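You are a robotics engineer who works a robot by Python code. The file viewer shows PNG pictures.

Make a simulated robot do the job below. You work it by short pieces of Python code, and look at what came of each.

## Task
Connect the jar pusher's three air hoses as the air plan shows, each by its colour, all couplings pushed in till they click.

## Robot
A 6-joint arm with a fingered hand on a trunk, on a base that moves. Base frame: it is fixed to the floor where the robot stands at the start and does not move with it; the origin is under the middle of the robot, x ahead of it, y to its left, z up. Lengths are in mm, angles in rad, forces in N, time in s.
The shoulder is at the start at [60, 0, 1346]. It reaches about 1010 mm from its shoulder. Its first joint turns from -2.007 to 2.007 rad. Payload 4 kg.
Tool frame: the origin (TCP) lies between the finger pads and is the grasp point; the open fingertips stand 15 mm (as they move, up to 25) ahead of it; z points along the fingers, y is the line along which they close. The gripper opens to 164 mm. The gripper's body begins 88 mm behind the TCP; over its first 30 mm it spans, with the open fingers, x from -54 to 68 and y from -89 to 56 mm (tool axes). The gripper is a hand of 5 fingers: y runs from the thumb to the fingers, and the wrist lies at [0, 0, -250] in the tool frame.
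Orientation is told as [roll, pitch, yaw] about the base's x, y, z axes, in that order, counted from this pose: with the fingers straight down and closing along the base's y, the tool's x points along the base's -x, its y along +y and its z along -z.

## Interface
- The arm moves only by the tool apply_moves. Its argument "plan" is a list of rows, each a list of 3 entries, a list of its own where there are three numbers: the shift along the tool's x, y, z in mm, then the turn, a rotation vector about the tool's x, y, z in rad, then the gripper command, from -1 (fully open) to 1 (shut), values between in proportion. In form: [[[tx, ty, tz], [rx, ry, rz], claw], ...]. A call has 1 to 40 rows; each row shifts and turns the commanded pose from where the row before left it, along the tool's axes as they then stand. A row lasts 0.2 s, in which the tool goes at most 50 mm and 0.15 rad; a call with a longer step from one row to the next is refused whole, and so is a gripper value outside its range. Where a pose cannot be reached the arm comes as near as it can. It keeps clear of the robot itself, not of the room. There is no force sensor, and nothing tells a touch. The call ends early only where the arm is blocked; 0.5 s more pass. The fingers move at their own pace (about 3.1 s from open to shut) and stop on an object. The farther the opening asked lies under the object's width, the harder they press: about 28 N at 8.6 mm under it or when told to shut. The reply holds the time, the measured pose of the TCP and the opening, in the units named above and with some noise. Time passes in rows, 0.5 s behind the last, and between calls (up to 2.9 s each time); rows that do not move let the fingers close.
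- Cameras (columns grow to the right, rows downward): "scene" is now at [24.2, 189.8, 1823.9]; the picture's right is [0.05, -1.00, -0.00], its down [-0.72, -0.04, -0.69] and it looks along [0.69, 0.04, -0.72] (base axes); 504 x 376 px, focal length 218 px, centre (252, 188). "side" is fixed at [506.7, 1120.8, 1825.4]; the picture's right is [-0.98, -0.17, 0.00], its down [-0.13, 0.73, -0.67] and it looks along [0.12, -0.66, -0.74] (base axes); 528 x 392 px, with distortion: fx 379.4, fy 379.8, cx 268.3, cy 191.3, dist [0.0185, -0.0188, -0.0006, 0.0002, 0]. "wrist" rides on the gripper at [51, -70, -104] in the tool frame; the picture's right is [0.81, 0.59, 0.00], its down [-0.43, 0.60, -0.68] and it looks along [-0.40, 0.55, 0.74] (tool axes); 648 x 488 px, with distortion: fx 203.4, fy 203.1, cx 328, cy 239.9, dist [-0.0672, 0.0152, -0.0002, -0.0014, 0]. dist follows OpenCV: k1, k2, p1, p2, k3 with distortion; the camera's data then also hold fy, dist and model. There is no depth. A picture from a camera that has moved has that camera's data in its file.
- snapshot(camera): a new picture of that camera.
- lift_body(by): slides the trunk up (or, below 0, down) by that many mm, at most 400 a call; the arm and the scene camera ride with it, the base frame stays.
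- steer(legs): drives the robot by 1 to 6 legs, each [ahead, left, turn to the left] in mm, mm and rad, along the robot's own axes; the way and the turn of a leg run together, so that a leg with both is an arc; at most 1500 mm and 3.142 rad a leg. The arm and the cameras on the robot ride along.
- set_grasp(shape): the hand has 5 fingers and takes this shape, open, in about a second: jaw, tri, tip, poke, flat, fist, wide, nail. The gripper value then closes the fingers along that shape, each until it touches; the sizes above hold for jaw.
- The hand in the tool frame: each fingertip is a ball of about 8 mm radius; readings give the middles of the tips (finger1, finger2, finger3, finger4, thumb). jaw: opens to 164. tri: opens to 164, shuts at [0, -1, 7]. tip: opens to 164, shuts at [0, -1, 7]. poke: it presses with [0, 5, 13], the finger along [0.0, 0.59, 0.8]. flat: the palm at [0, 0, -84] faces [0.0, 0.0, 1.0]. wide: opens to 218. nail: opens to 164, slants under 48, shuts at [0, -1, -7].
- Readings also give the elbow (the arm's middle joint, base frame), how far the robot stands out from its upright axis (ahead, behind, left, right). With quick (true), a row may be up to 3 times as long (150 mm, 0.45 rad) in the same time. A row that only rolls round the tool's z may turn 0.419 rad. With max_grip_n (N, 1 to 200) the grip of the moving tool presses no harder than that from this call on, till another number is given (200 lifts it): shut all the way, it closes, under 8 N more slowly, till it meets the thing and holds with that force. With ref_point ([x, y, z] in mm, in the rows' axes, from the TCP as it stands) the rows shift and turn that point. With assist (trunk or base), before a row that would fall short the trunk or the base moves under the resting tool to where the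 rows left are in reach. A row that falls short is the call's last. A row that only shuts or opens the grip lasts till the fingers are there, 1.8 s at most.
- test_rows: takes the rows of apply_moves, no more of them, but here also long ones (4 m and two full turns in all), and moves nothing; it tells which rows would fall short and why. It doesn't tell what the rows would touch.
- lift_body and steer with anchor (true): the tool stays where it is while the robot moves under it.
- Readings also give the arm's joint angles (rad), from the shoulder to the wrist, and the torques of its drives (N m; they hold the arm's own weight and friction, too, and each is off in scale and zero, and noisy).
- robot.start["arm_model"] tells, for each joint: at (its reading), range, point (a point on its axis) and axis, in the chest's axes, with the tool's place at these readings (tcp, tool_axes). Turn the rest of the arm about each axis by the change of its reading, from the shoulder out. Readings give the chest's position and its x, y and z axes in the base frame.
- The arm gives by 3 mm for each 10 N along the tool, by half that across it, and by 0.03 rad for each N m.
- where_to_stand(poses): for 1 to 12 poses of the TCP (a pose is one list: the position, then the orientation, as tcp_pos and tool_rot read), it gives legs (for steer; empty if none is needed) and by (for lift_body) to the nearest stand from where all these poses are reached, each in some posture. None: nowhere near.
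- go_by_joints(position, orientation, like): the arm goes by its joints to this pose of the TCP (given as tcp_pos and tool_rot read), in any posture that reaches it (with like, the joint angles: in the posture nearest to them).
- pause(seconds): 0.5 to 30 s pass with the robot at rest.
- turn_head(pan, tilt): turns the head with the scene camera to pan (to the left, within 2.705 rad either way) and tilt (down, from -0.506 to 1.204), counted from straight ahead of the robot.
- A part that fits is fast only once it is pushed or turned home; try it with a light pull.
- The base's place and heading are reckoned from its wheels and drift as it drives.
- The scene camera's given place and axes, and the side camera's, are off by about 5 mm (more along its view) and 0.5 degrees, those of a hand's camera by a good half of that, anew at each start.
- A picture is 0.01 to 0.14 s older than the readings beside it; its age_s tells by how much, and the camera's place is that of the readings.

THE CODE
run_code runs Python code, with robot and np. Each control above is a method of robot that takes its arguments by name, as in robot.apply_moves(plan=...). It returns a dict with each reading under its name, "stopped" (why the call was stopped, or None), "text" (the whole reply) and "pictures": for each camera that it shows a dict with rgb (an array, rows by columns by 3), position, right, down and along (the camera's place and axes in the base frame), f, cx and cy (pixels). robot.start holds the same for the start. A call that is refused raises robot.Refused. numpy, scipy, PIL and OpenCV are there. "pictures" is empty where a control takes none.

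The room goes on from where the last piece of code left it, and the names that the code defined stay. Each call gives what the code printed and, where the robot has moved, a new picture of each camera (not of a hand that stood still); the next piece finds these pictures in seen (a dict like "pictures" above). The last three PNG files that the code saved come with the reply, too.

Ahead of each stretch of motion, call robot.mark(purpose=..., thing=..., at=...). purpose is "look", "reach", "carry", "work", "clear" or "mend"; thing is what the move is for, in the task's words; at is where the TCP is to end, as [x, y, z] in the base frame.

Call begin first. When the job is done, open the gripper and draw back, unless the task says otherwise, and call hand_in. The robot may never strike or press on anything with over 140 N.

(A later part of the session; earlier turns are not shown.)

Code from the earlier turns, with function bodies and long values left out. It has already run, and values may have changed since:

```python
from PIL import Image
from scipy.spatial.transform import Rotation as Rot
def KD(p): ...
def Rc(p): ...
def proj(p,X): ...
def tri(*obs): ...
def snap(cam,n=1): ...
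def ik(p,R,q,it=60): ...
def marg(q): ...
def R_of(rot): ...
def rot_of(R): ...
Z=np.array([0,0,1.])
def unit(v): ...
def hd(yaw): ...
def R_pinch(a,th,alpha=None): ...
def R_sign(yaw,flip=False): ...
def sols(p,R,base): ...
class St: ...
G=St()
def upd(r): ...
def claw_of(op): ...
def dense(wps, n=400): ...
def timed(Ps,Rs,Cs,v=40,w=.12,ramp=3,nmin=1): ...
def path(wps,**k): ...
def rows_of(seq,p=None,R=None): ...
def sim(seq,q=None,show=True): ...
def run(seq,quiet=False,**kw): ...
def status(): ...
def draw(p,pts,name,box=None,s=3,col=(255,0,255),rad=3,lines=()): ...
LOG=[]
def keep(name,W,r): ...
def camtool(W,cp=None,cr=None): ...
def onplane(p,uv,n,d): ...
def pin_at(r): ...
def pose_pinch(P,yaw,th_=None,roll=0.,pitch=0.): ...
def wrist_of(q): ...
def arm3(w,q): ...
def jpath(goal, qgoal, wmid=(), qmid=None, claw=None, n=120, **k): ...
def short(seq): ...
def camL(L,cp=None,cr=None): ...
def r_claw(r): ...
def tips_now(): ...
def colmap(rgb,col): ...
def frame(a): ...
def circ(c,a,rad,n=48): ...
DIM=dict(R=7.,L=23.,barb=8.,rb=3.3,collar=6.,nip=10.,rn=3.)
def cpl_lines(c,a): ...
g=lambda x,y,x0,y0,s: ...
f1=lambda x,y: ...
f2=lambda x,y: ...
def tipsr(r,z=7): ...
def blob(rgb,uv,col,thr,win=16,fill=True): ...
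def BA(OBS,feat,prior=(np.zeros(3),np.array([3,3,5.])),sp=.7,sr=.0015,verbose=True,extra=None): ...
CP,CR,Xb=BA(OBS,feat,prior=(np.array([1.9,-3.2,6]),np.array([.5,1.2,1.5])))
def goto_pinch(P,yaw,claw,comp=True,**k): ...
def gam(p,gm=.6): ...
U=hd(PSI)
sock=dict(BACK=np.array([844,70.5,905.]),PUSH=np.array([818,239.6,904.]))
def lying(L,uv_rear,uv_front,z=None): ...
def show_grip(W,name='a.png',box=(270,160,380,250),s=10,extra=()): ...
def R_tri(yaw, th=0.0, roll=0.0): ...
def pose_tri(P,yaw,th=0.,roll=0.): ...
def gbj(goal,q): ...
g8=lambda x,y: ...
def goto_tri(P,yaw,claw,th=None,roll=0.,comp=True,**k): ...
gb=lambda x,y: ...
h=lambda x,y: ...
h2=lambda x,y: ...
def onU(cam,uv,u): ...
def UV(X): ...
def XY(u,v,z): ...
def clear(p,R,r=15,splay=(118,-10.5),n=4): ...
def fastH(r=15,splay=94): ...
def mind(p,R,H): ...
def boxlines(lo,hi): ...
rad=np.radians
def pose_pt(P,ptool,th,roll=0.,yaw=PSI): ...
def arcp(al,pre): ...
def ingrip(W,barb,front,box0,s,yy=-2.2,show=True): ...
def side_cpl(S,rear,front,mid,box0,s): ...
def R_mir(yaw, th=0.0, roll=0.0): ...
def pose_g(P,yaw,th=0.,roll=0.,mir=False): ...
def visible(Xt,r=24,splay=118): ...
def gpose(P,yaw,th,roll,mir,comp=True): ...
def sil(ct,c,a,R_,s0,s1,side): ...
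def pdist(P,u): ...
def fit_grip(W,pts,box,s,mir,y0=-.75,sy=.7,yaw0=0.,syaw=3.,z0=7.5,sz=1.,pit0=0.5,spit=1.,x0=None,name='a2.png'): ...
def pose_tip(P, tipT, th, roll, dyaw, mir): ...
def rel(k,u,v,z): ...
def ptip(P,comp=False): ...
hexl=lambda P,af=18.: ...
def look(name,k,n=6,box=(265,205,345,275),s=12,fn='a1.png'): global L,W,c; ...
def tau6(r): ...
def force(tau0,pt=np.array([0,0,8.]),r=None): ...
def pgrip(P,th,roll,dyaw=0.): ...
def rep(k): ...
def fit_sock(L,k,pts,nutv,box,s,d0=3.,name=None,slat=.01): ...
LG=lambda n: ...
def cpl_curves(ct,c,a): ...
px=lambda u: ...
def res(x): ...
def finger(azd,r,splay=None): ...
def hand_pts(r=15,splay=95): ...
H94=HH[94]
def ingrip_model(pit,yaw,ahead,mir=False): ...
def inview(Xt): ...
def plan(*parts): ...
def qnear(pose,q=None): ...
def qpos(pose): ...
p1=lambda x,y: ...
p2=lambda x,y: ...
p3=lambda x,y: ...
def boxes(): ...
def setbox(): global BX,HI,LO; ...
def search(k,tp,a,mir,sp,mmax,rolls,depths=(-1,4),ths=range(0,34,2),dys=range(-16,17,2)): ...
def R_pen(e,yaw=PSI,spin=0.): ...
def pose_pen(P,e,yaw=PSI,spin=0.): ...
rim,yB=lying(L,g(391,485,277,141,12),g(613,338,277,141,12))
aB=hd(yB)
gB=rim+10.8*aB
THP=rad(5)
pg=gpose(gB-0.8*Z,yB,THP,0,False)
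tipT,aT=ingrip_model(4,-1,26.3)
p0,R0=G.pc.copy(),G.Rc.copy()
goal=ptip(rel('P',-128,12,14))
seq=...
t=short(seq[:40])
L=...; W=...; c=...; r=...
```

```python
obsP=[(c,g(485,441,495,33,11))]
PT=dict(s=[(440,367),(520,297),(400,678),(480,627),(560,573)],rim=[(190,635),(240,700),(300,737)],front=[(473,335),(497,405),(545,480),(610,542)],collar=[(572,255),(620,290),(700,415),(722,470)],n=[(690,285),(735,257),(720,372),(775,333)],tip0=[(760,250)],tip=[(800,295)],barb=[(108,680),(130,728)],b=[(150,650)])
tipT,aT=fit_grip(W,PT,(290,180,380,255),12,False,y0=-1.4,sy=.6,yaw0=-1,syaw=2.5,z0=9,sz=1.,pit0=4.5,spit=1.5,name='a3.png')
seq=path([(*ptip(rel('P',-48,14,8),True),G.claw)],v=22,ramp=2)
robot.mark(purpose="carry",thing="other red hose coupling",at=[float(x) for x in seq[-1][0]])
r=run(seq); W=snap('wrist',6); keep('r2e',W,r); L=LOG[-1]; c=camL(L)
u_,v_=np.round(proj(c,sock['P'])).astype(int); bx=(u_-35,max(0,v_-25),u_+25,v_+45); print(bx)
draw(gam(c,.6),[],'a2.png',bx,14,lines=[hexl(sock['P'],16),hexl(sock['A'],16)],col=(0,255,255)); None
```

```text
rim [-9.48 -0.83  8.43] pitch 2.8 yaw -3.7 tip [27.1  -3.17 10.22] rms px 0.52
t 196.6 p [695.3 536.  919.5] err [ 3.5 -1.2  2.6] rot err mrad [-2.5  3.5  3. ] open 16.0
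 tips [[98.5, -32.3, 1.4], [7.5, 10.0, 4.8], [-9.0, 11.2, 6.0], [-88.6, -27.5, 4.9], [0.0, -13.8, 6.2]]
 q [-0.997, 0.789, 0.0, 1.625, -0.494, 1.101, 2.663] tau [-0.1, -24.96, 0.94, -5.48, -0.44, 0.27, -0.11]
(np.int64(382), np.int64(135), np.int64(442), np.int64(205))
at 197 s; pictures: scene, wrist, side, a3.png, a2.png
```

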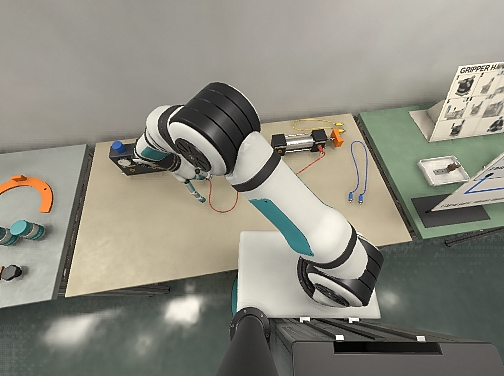

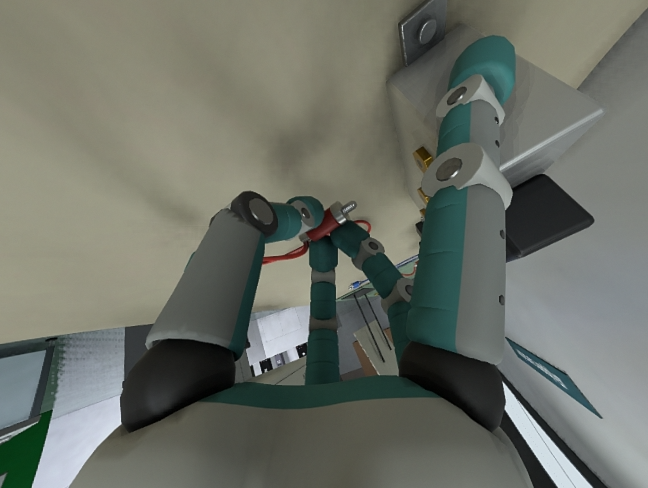

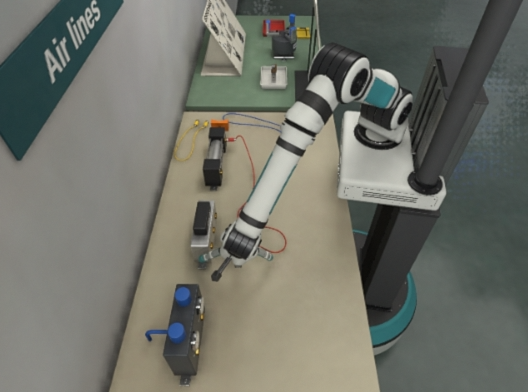

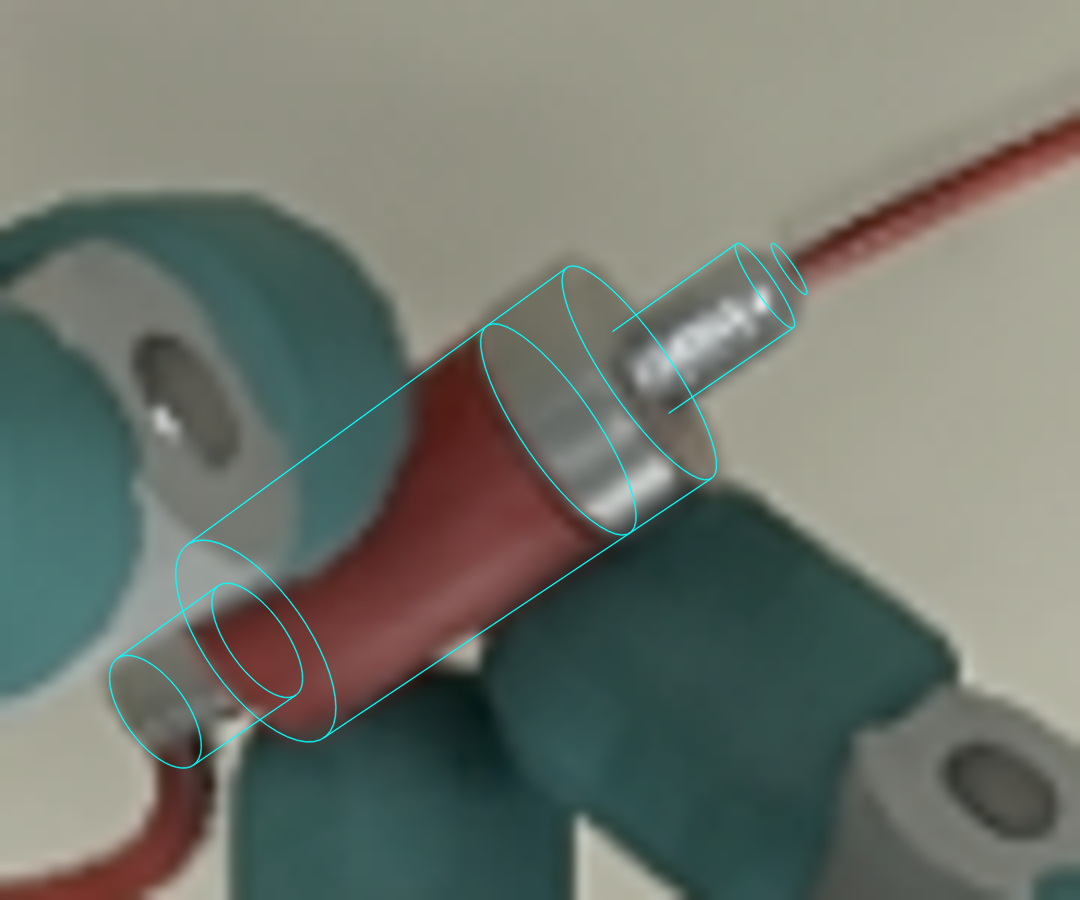

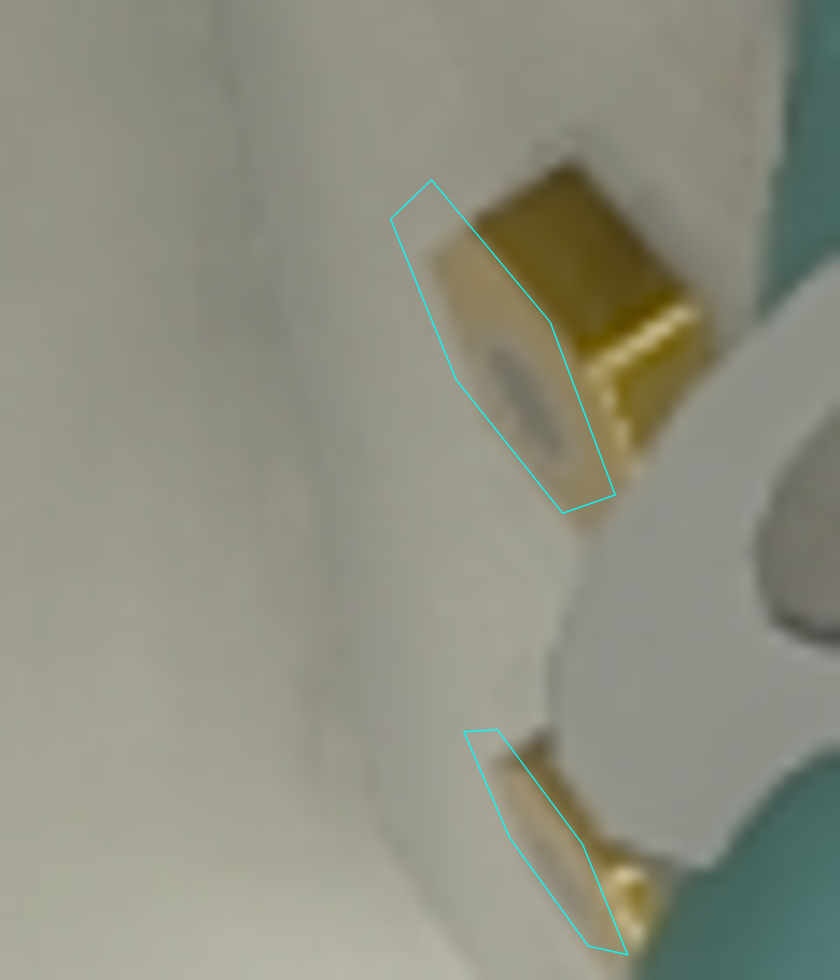

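```python
obsP.append((c,g(528,400,382,135,14))); X,rs=tri(*obsP); print(X,rs,UV(X)-UV(sock['P']))
ims=[]
for cc,uv in obsP:
    u_,v_=np.round(uv).astype(int); ims.append(draw(gam(cc,.55),[],None,(u_-25,v_-25,u_+25,v_+25),12,lines=[circ(X,U,2.6),hexl(X,16),hexl(X+5*U,16)],col=(0,255,255)))
Image.fromarray(np.hstack(ims)).save('a1.png')
dX=X-sock['P']
for k in('P','A','B'): sock[k]=sock[k]+dX
setbox()
for ORI in((rad(6),rad(-30),rad(0)),(rad(6),rad(-35),rad(-1))):
  print('mis',np.degrees(np.arccos((ptip(sock['P'])[1]@aT)@U)))
  for w in[(-15,13,0),(-3,10,0),(-2,0,0),(5,0,0)]:
    p,R=ptip(rel('P',*w)); print(w,clear(p,R,r=13.5,splay=102,n=3))
tau0=tau6(G.r)
```

```text
[771.7  531.41 903.29] [0.49 0.49] [ 0.49 -2.81  0.79]
mis 4.8581965888931915
(-15, 13, 0) f1/valve:9 f4/table:18 cam/reg:19
(-3, 10, 0) f1/valve:10 f2/valve:10 f2/sol:11
(-2, 0, 0) f1/valve:3 f2/sol:9 f2/valve:9
(5, 0, 0) f2/sol:2 f2/valve:2 f1/valve:7
mis 4.1622108987374045
(-15, 13, 0) f1/valve:8 cam/reg:14 f4/table:14
(-3, 10, 0) f1/valve:9 f2/valve:11 f2/sol:14
(-2, 0, 0) f1/valve:3 f2/sol:10 f2/valve:10
(5, 0, 0) f2/sol:3 f2/valve:3 f1/valve:8
at 197 s; pictures: a1.png
```

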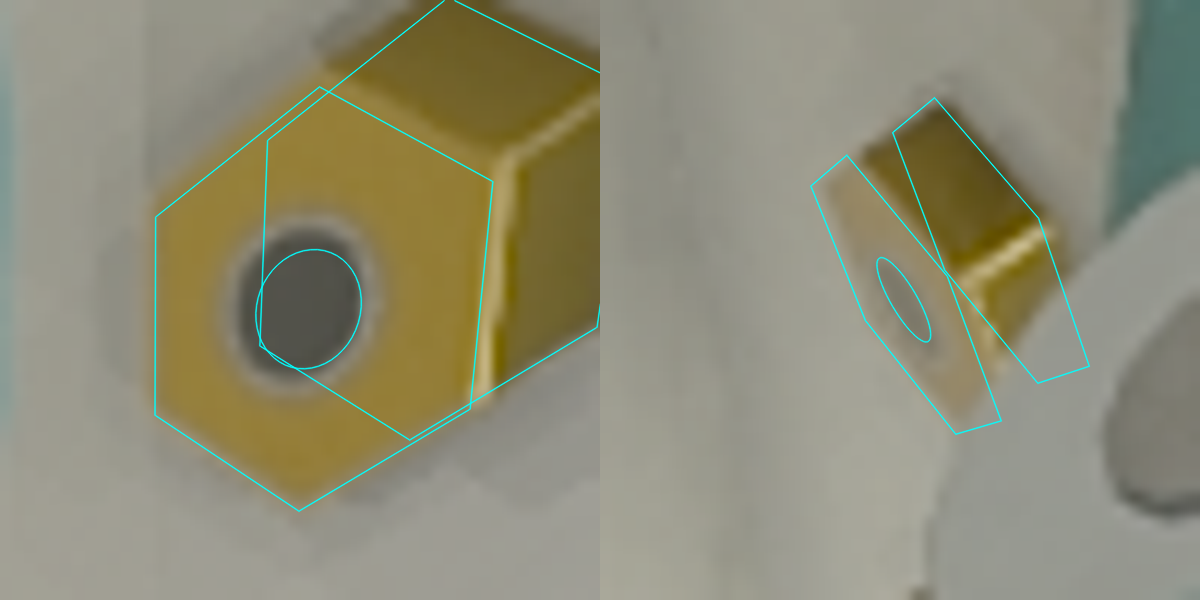

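```python
ORI=(rad(6),rad(-33),rad(-1))
seq=path([(*ptip(rel('P',*w),True),G.claw) for w in[(-16,13,2),(-5,9,0),(-3,0,0)]],v=12,ramp=2)
robot.mark(purpose="carry",thing="other red hose coupling",at=[float(x) for x in seq[-1][0]])
r=run(seq); look('r2f','P',box=(305,170,395,245),s=12); print('F',force(tau0)[0])
```

```text
t 198.3 p [737.8 530.  910. ] err [0.6 0.6 1.8] rot err mrad [5.1 0.4 6.6] open 16.0
 tips [[98.4, -32.9, 0.8], [7.5, 10.0, 4.8], [-9.0, 11.2, 6.0], [-88.6, -27.5, 4.9], [0.0, -13.8, 6.2]]
 q [-0.937, 0.878, 0.0, 1.496, -0.522, 1.164, 2.634] tau [1.95, -25.73, 0.76, -5.28, -0.53, 0.74, -0.09]
tip rel [-5.62  2.47 -0.89] axis err deg [4.34 1.29]
F [-0.09 -1.92  0.96]
at 198 s; pictures: scene, wrist, side, a1.png, a2.png
```

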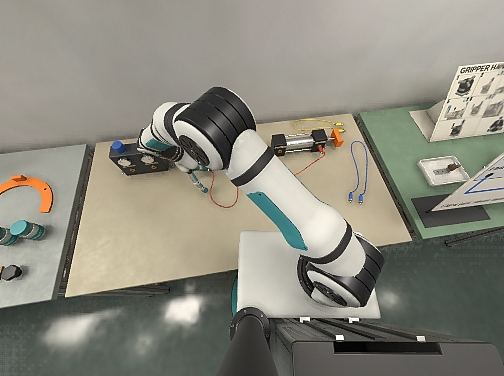

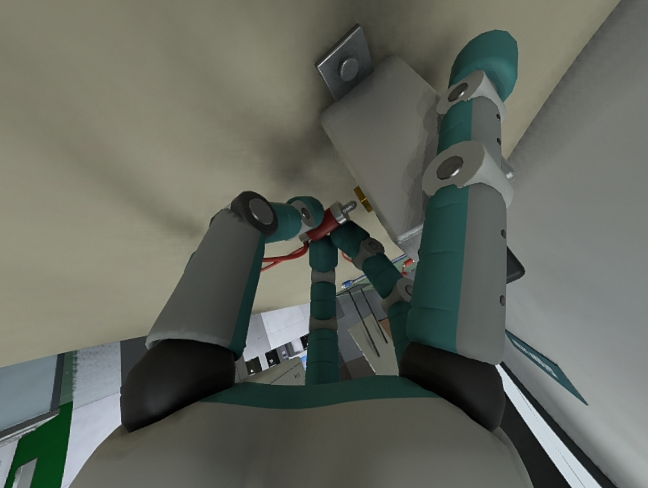

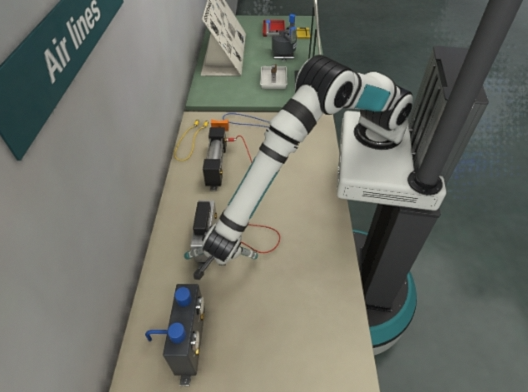

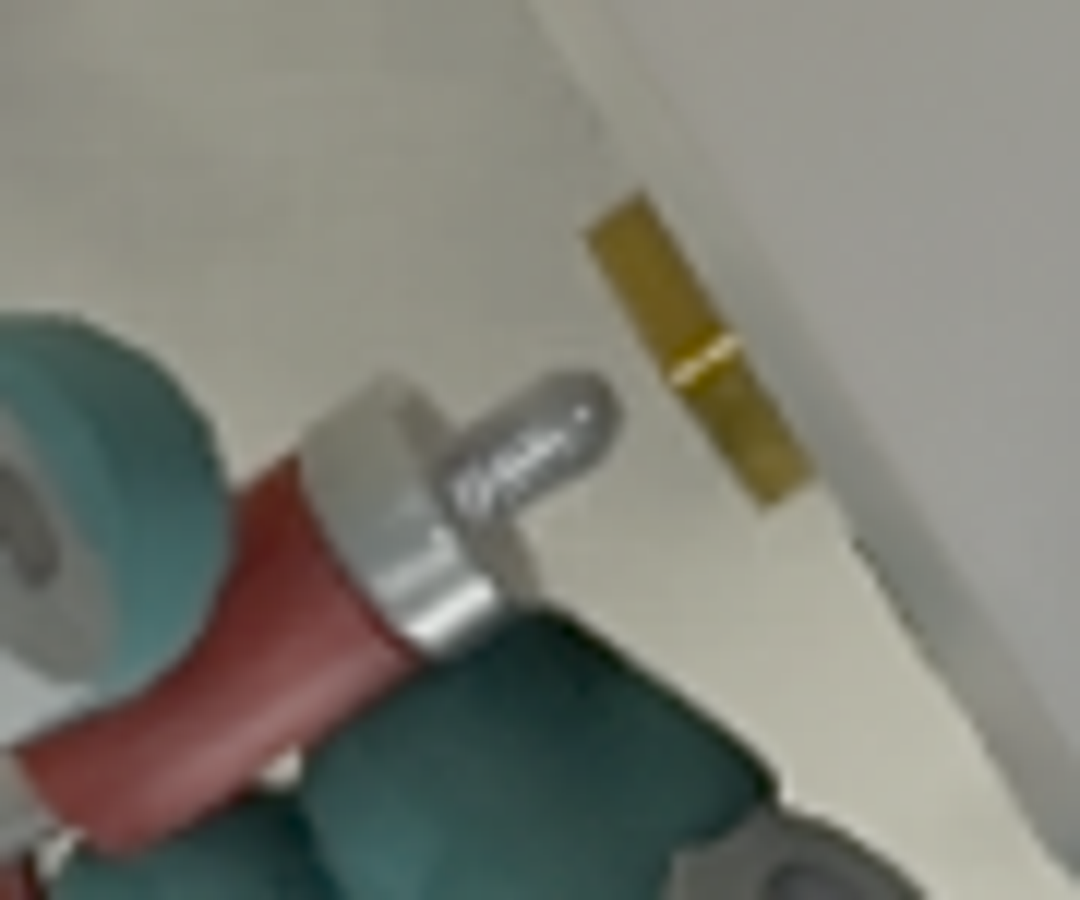

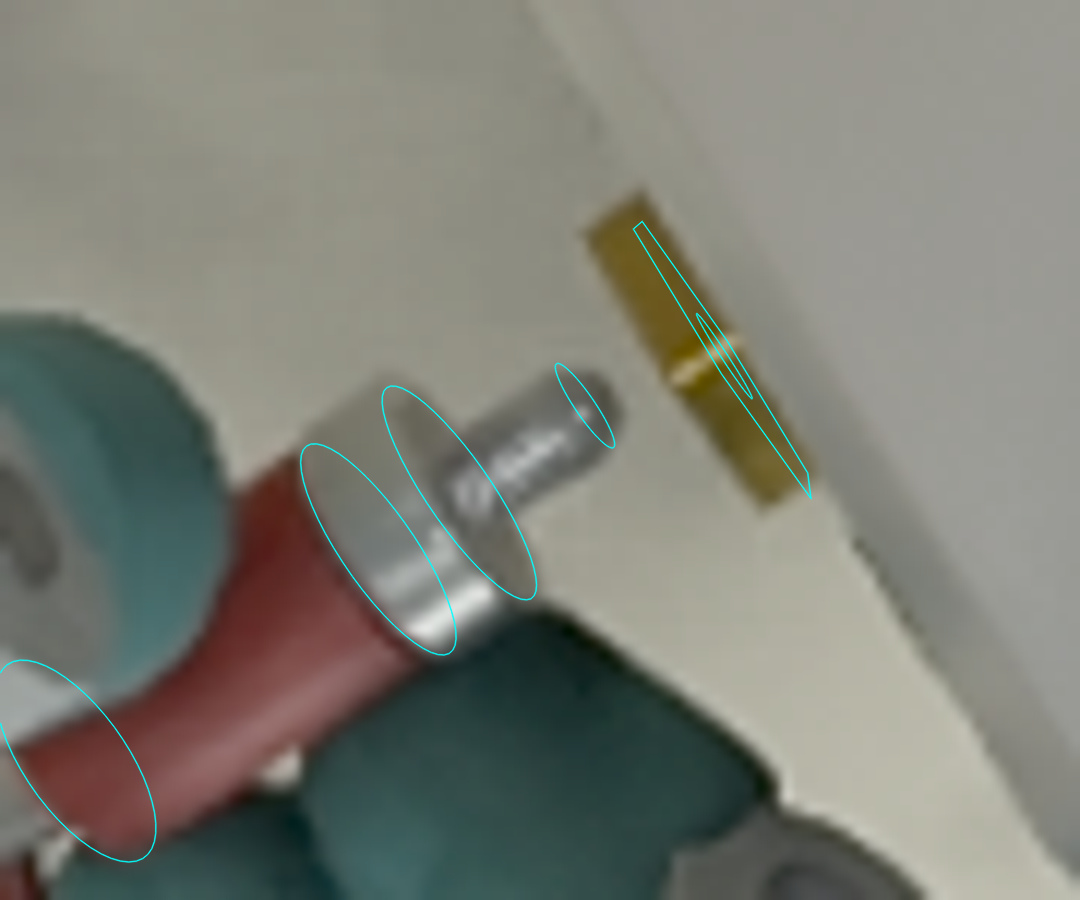

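```python
def keep(name,W,r): LOG.append(dict(name=name,W=W,p=np.array(r['tcp_pos']),R=R_of(r['tool_rot']),tips=np.array(r['fingertips']),pc=G.pc.copy(),Rc=G.Rc.copy(),q=G.q.copy(),cp=G.cp.copy(),cR=G.cR.copy()))
for n_,e_,er in(('r2d',[1.6,-1.1,1.4],[-2,1.5,3]),('r2e',[3.5,-1.2,2.6],[-2.5,3.5,3]),('r2f',[.6,.6,1.8],[5.1,.4,6.6])):
    l=LG(n_); l['pc']=l['p']-e_; l['Rc']=Rot.from_rotvec(-np.array(er)/1000).as_matrix()@l['R']
uvs={'r2d':obsP[0][1],'r2e':obsP[1][1],'r2f':g(672,375,305,170,12)}
def camC(l): return camtool(l['W'],l['pc']+l['Rc']@CP,l['Rc']@CR)
def camW(l):
    # pose sent with the pictures, moved to my calibrated mount
    W_=l['W']; Rn=np.array([[.81,.59,0],[-.43,.6,-.68],[-.4,.55,.74]]).T; u_,_,v_=np.linalg.svd(Rn); Rn=u_@v_
    return W_
for nm,f in(('measured',camL),('commanded',camC),('picture',camW)):
    X,rs=tri(*[(f(LG(n_)),uv) for n_,uv in uvs.items()]); cf=f(LG('r2f')); Xc=(X-cf['position'])@Rc(cf); Xt=CP+CR@Xc
    print(nm,UV(X)-UV(sock['P']),rs,'tip - mouth',UV(G.R@(tipT-Xt)))
for n_ in uvs: l=LG(n_); print(n_,(np.array(l['W']['position'])-l['p'])@l['R'],(np.array(l['W']['position'])-l['pc'])@l['Rc'])
```

```text
measured [-1.82  2.75  1.26] [0.5  1.28 0.87] tip - mouth [-3.8  -0.28 -2.15]
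commanded [-3.33  3.02 -0.7 ] [0.3  0.46 0.22] tip - mouth [-2.98 -1.28 -2.  ]
picture [-6.1  10.29  5.86] [0.56 1.1  0.61] tip - mouth [-3.71 -0.31 -1.72]
r2d [  50.57  -71.41 -104.95] [  51.75  -69.85 -105.22]
r2e [  49.81  -70.84 -103.75] [  53.03  -68.35 -104.54]
r2f [  49.72  -71.05 -105.65] [  49.86  -70.13 -107.94]
at 198 s; pictures: none, as the robot has not moved
```

```python
X,rs=tri(*[(camC(LG(n_)),uv) for n_,uv in uvs.items()]); dX=X-sock['P']
for k in('P','A','B'): sock[k]=sock[k]+dX
setbox(); camL=lambda l,cp=None,cr=None: camC(l) if 'pc' in l else camtool(l['W'],l['p']+l['R']@CP,l['R']@CR)
def look(name,k,n=6,box=(305,170,395,245),s=12):
    global W,L,c
    W=snap('wrist',n); keep(name,W,G.r); L=LOG[-1]; c=camL(L); P=sock[k]; tp=G.pc+G.Rc@tipT; aw=G.Rc@aT
    draw(gam(c,.6),[],'a1.png',box,s,lines=[hexl(P,16),circ(tp-2.6*aw,aw,DIM['rn']),circ(tp-DIM['nip']*aw,aw,DIM['R']),circ(tp-(DIM['nip']+DIM['collar']+DIM['L'])*aw,aw,DIM['R'])],col=(0,255,255))
    print('tip cmd',UV(tp)-UV(P),'meas',UV(G.p+G.R@tipT)-UV(P),'axis err deg',np.degrees(UV(aw)[1:]),'F',force(tau0)[0])
tau0=(tau0+tau6(G.r))/2
seq=[(*ptip(rel('P',*w)),G.claw) for w in[(-2,-.3,0),(0,-.3,0),(1.7,-.3,0),(3.2,-.3,0)]]
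robot.mark(purpose="carry",thing="other red hose coupling, rested in a port mouth to regrip",at=[float(x) for x in seq[-1][0]])
r=run(seq); look('r2g','P')
```

```text
t 199.5 p [744.1 530.7 911. ] err [ 0.9 -0.6  0.8] rot err mrad [1.4 3.7 0.3] open 16.0
 tips [[98.4, -32.6, 0.9], [7.9, 9.6, 5.8], [-9.0, 11.2, 6.0], [-88.6, -27.5, 4.9], [0.1, -13.4, 4.9]]
 q [-0.93, 0.892, 0.0, 1.466, -0.518, 1.18, 2.625] tau [1.82, -26.19, 1.26, -7.29, -1.0, 0.21, -0.15]
tip cmd [ 3.2 -0.3  0. ] meas [ 4.   -1.05  0.71] axis err deg [3.97 1.24] F [2.58 0.59 1.18]
at 199 s; pictures: scene, wrist, side, a1.png
```

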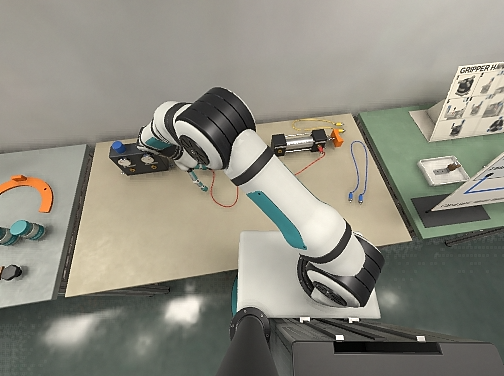

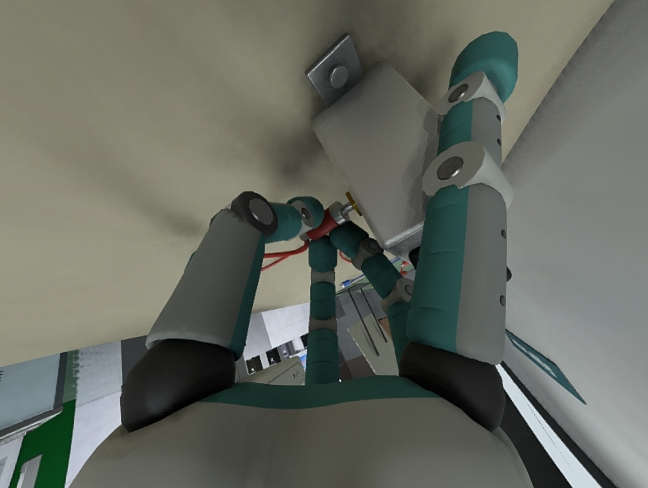

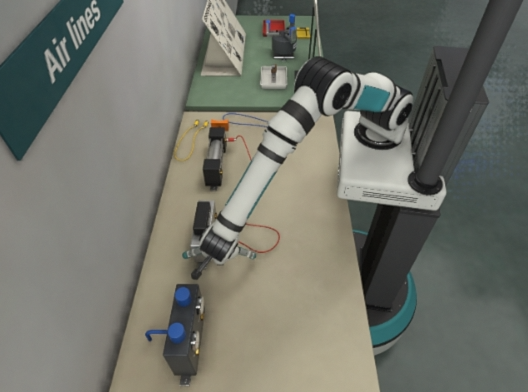

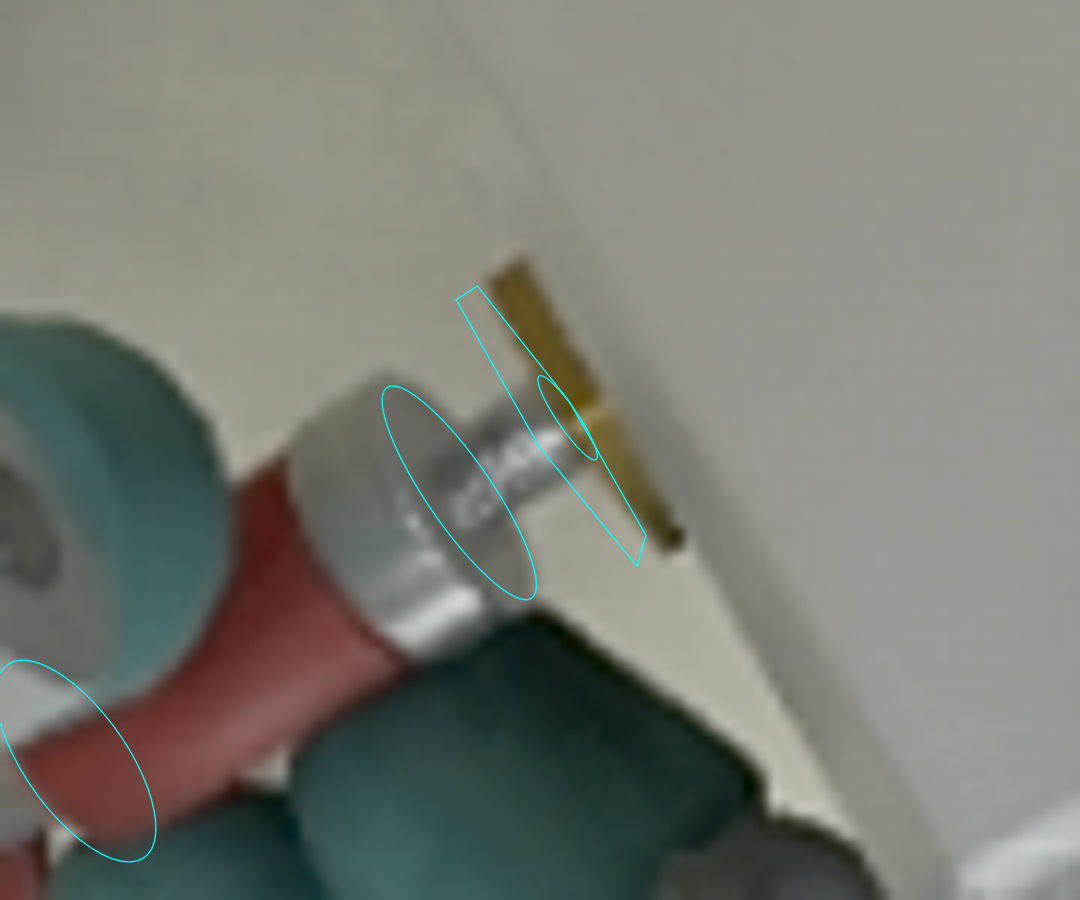

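```python
seq=[(*ptip(rel('P',*w)),G.claw) for w in[(4.5,-.3,-.3),(6,-.3,-.3),(7,-.3,-.3)]]
robot.mark(purpose="carry",thing="other red hose coupling, rested in a port mouth to regrip",at=[float(x) for x in seq[-1][0]])
r=run(seq); look('r2h','P')
```

```text
t 200.7 p [746.5 531.1 911.5] err [-0.4 -0.8  1.6] rot err mrad [0.  0.3 0.1] open 16.0
 tips [[98.4, -32.6, 0.9], [6.0, 10.1, 5.2], [-10.3, 12.3, 5.8], [-88.6, -27.5, 4.9], [0.1, -13.4, 4.9]]
 q [-0.927, 0.899, 0.0, 1.456, -0.52, 1.183, 2.623] tau [3.04, -27.76, 1.31, -8.65, -2.08, -0.4, -0.15]
tip cmd [ 7.  -0.3 -0.3] meas [ 6.46 -1.06  1.3 ] axis err deg [3.97 1.24] F [7.51 0.5  1.58]
at 201 s; pictures: scene, wrist, side, a1.png
```

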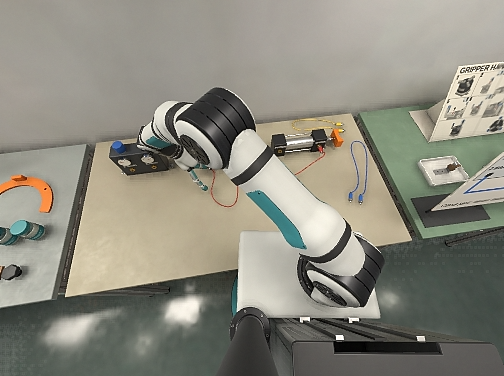

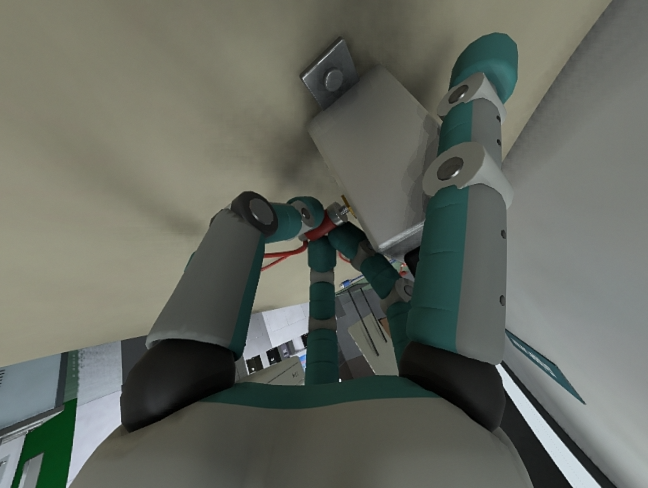

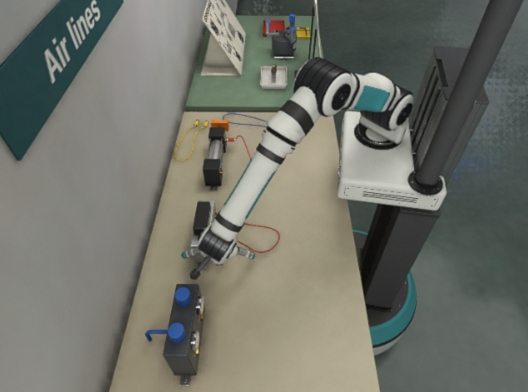

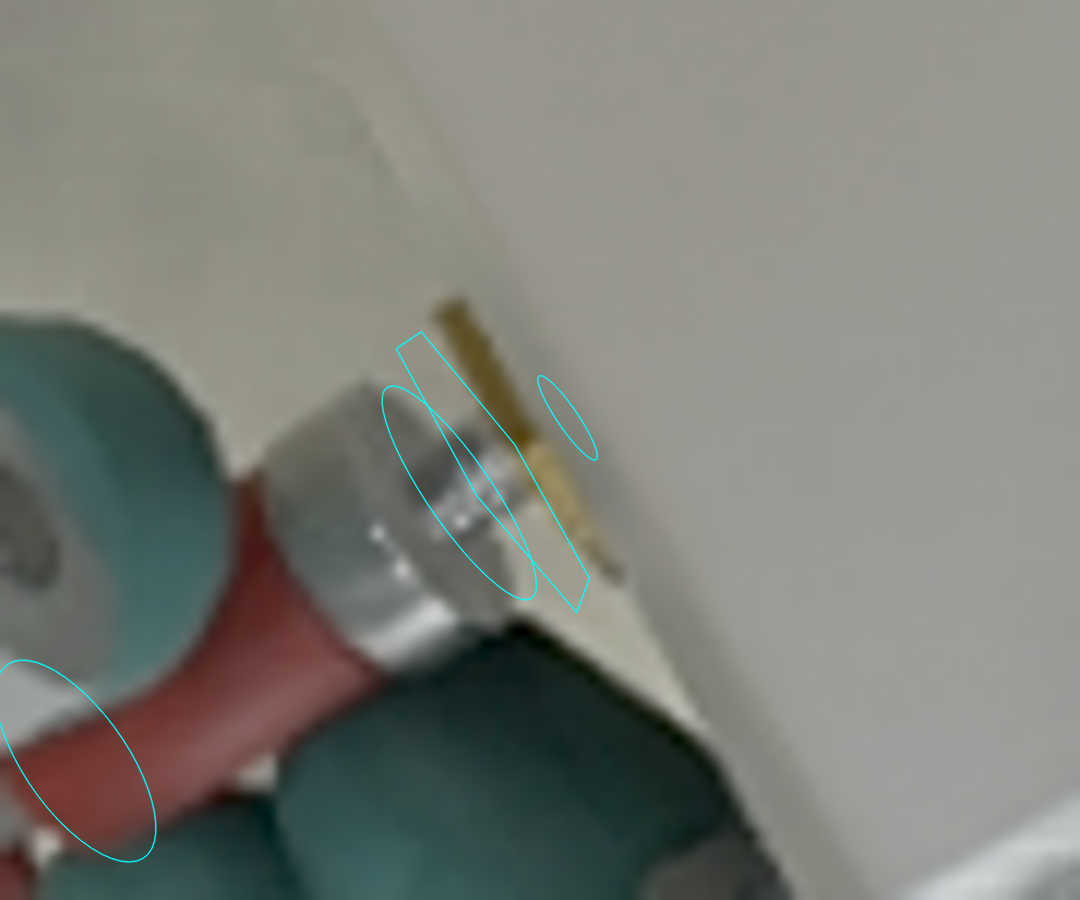

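```python
seq=[(*ptip(rel('P',*w)),G.claw) for w in[(4.5,0,0),(2.8,.3,.3)]]
robot.mark(purpose="clear",thing="other red hose coupling, rested in a port mouth to regrip",at=[float(x) for x in seq[-1][0]])
r=run(seq); look('r2i','P'); import shutil; shutil.copy('a1.png','a3.png'); draw(gam(c,.6),[],'a3.png',(305,170,395,245),12); None
```

```text
t 201.3 p [746.2 530.9 913.2] err [ 3.5 -1.   2.7] rot err mrad [ 0.2 -0.7  0.1] open 16.1
 tips [[98.4, -32.6, 0.9], [6.9, 10.1, 5.0], [-8.6, 12.0, 5.3], [-88.6, -27.5, 4.9], [0.1, -13.4, 4.9]]
 q [-0.93, 0.89, 0.0, 1.466, -0.522, 1.182, 2.628] tau [0.49, -27.12, 1.63, -6.07, -0.58, 0.49, -0.1]
tip cmd [2.8 0.3 0.3] meas [ 6.14 -1.21  3.03] axis err deg [3.97 1.24] F [0.09 1.14 2.16]
at 201 s; pictures: scene, wrist, side, a1.png, a3.png
```

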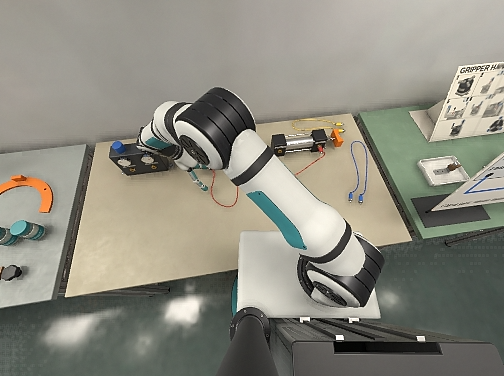

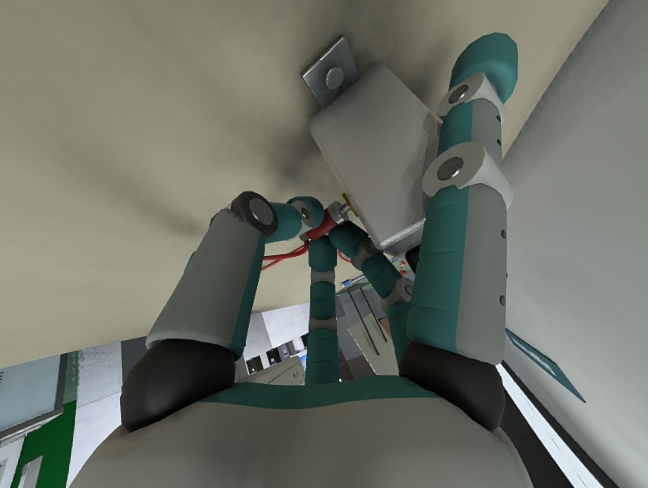

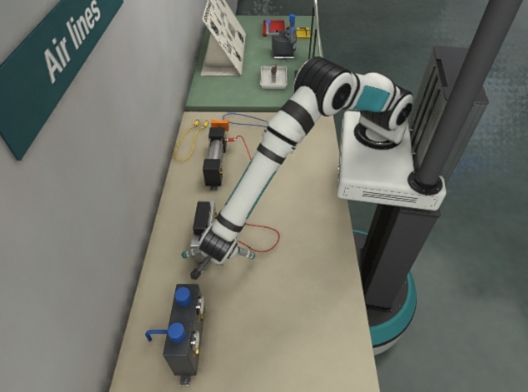

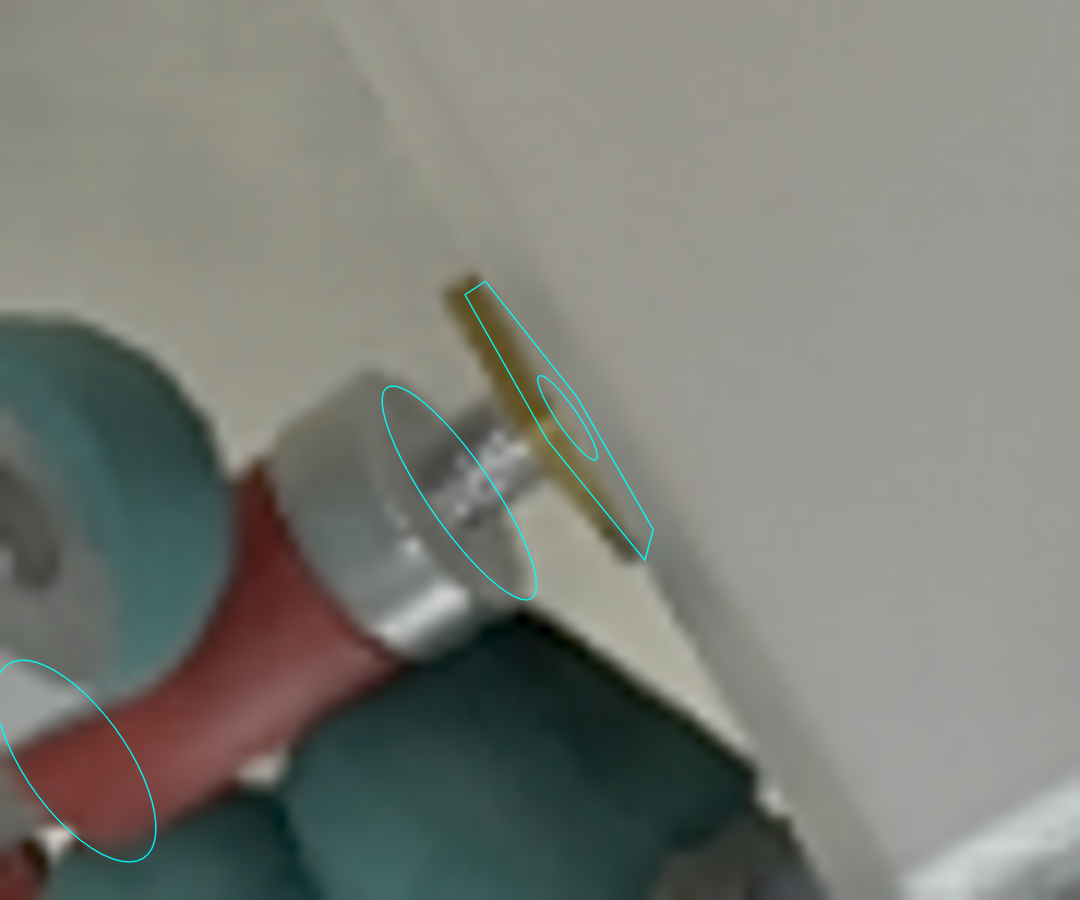

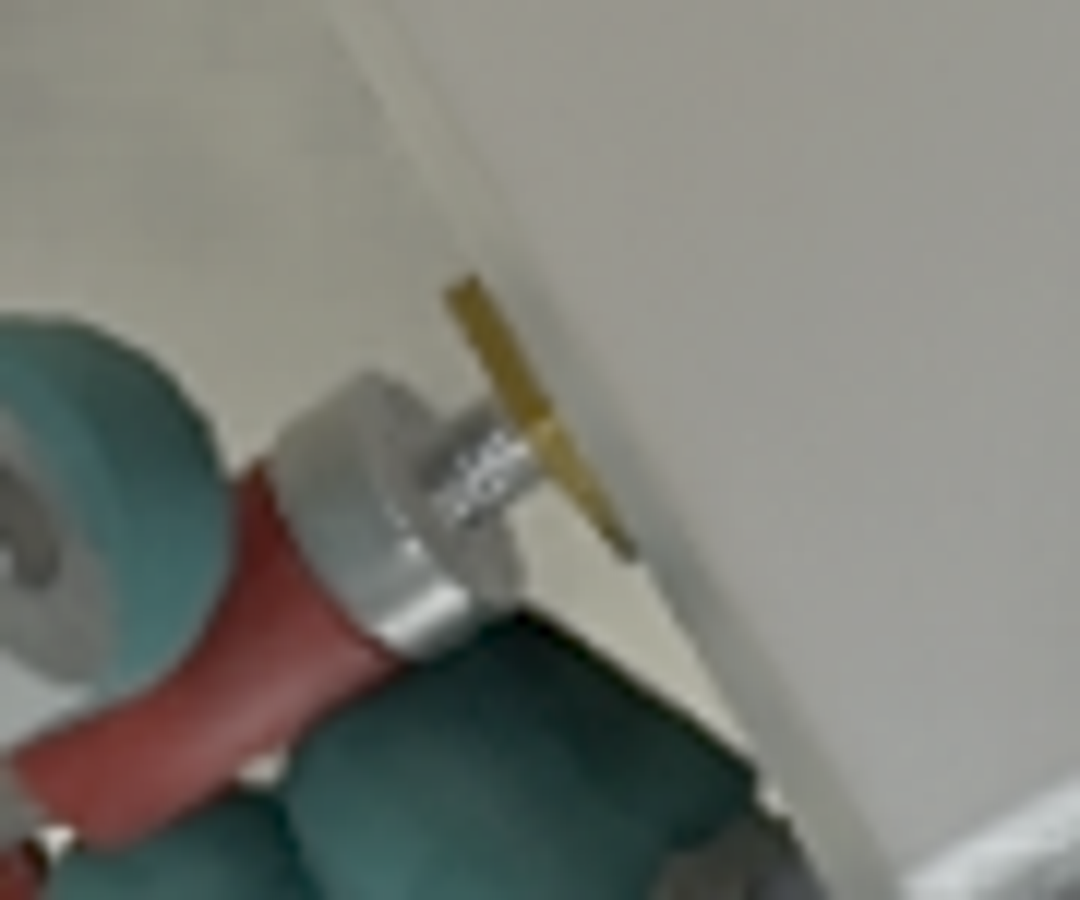

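```python
r=run([(G.pc,G.Rc,claw_of(30))]); look('r2j','P')
```

```text
t 203.0 p [743.7 532.1 911.2] err [1.  0.2 0.7] rot err mrad [ 0.6 -2.6  0.1] open 30.6
 tips [[110.6, -36.2, -9.0], [12.5, 19.1, 5.7], [-13.6, 18.0, 6.2], [-112.5, -36.1, -11.2], [0.2, -22.3, 5.8]]
 q [-0.932, 0.89, 0.0, 1.468, -0.524, 1.182, 2.632] tau [1.08, -26.65, 0.97, -6.31, -0.76, 0.24, -0.18]
tip cmd [2.8 0.3 0.3] meas [3.87 0.37 1.08] axis err deg [3.97 1.24] F [1.42 0.92 1.01]
at 203 s; pictures: scene, wrist, side, a1.png
```

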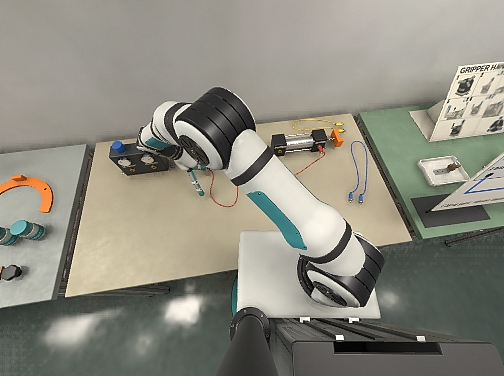

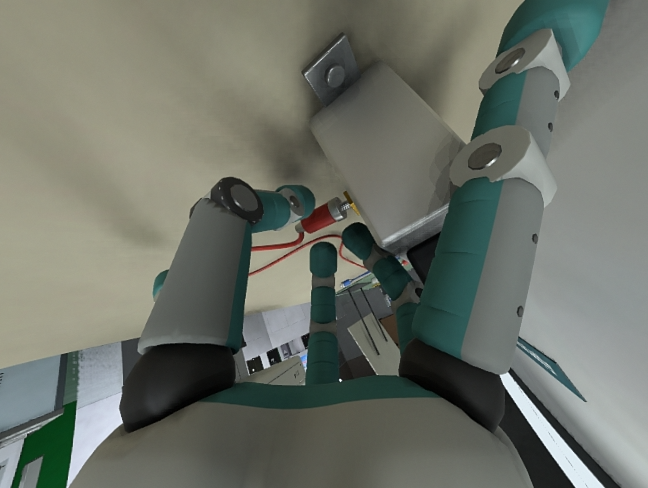

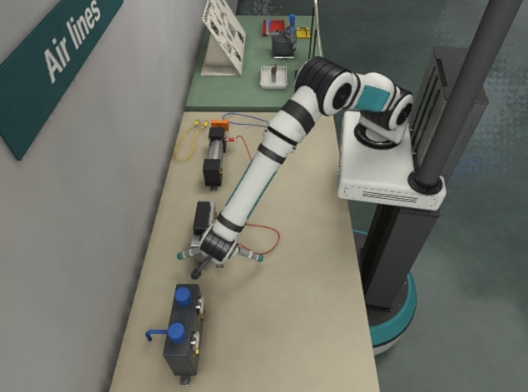

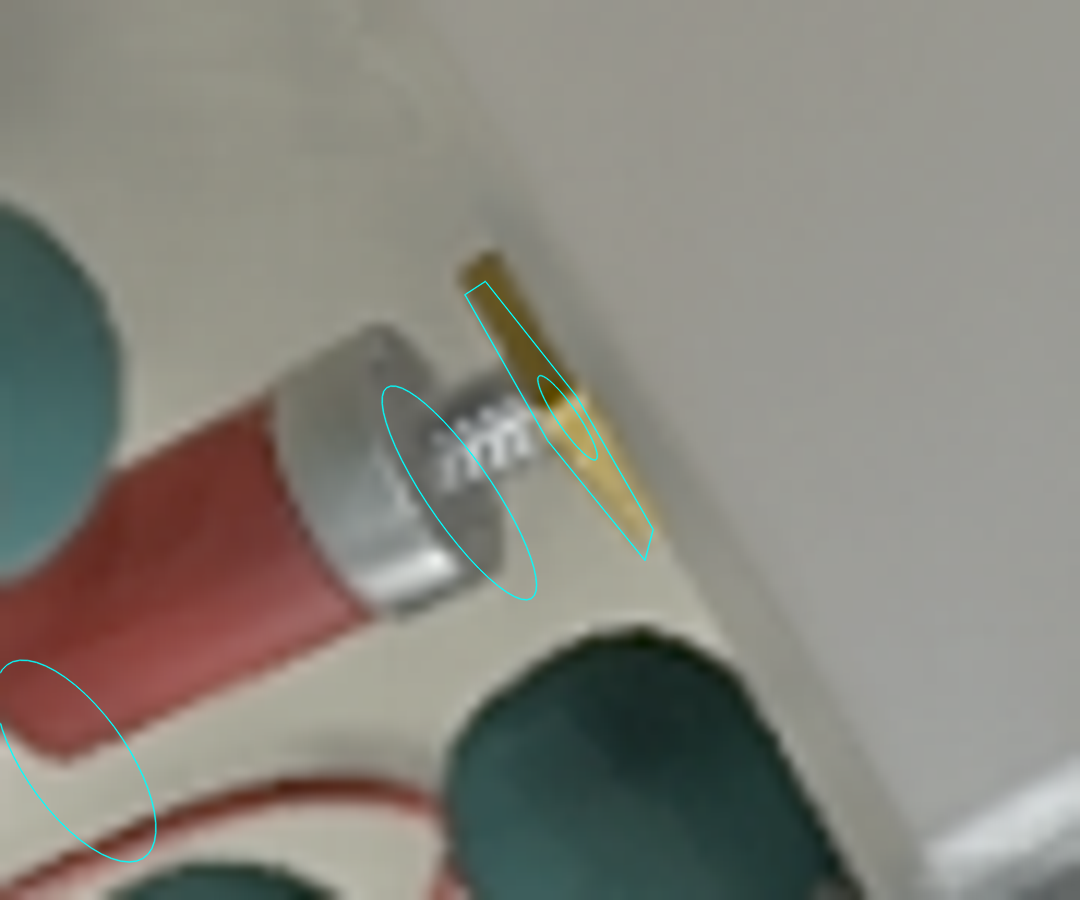

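```python
W=snap('wrist',6); keep('r2k',W,G.r); L=LOG[-1]; c=camL(L)
bx=(280,175,370,250); draw(gam(c,.6),[],'a1.png',bx,12)
Sd=snap('side',6); draw(gam(Sd,.6),[],'a2.png',(170,195,300,295),8); print(G.r['time_s'],robot.snapshot(camera='side').get('time_s'))
```

```text
203.0 None
at 203 s; pictures: a1.png, a2.png
```

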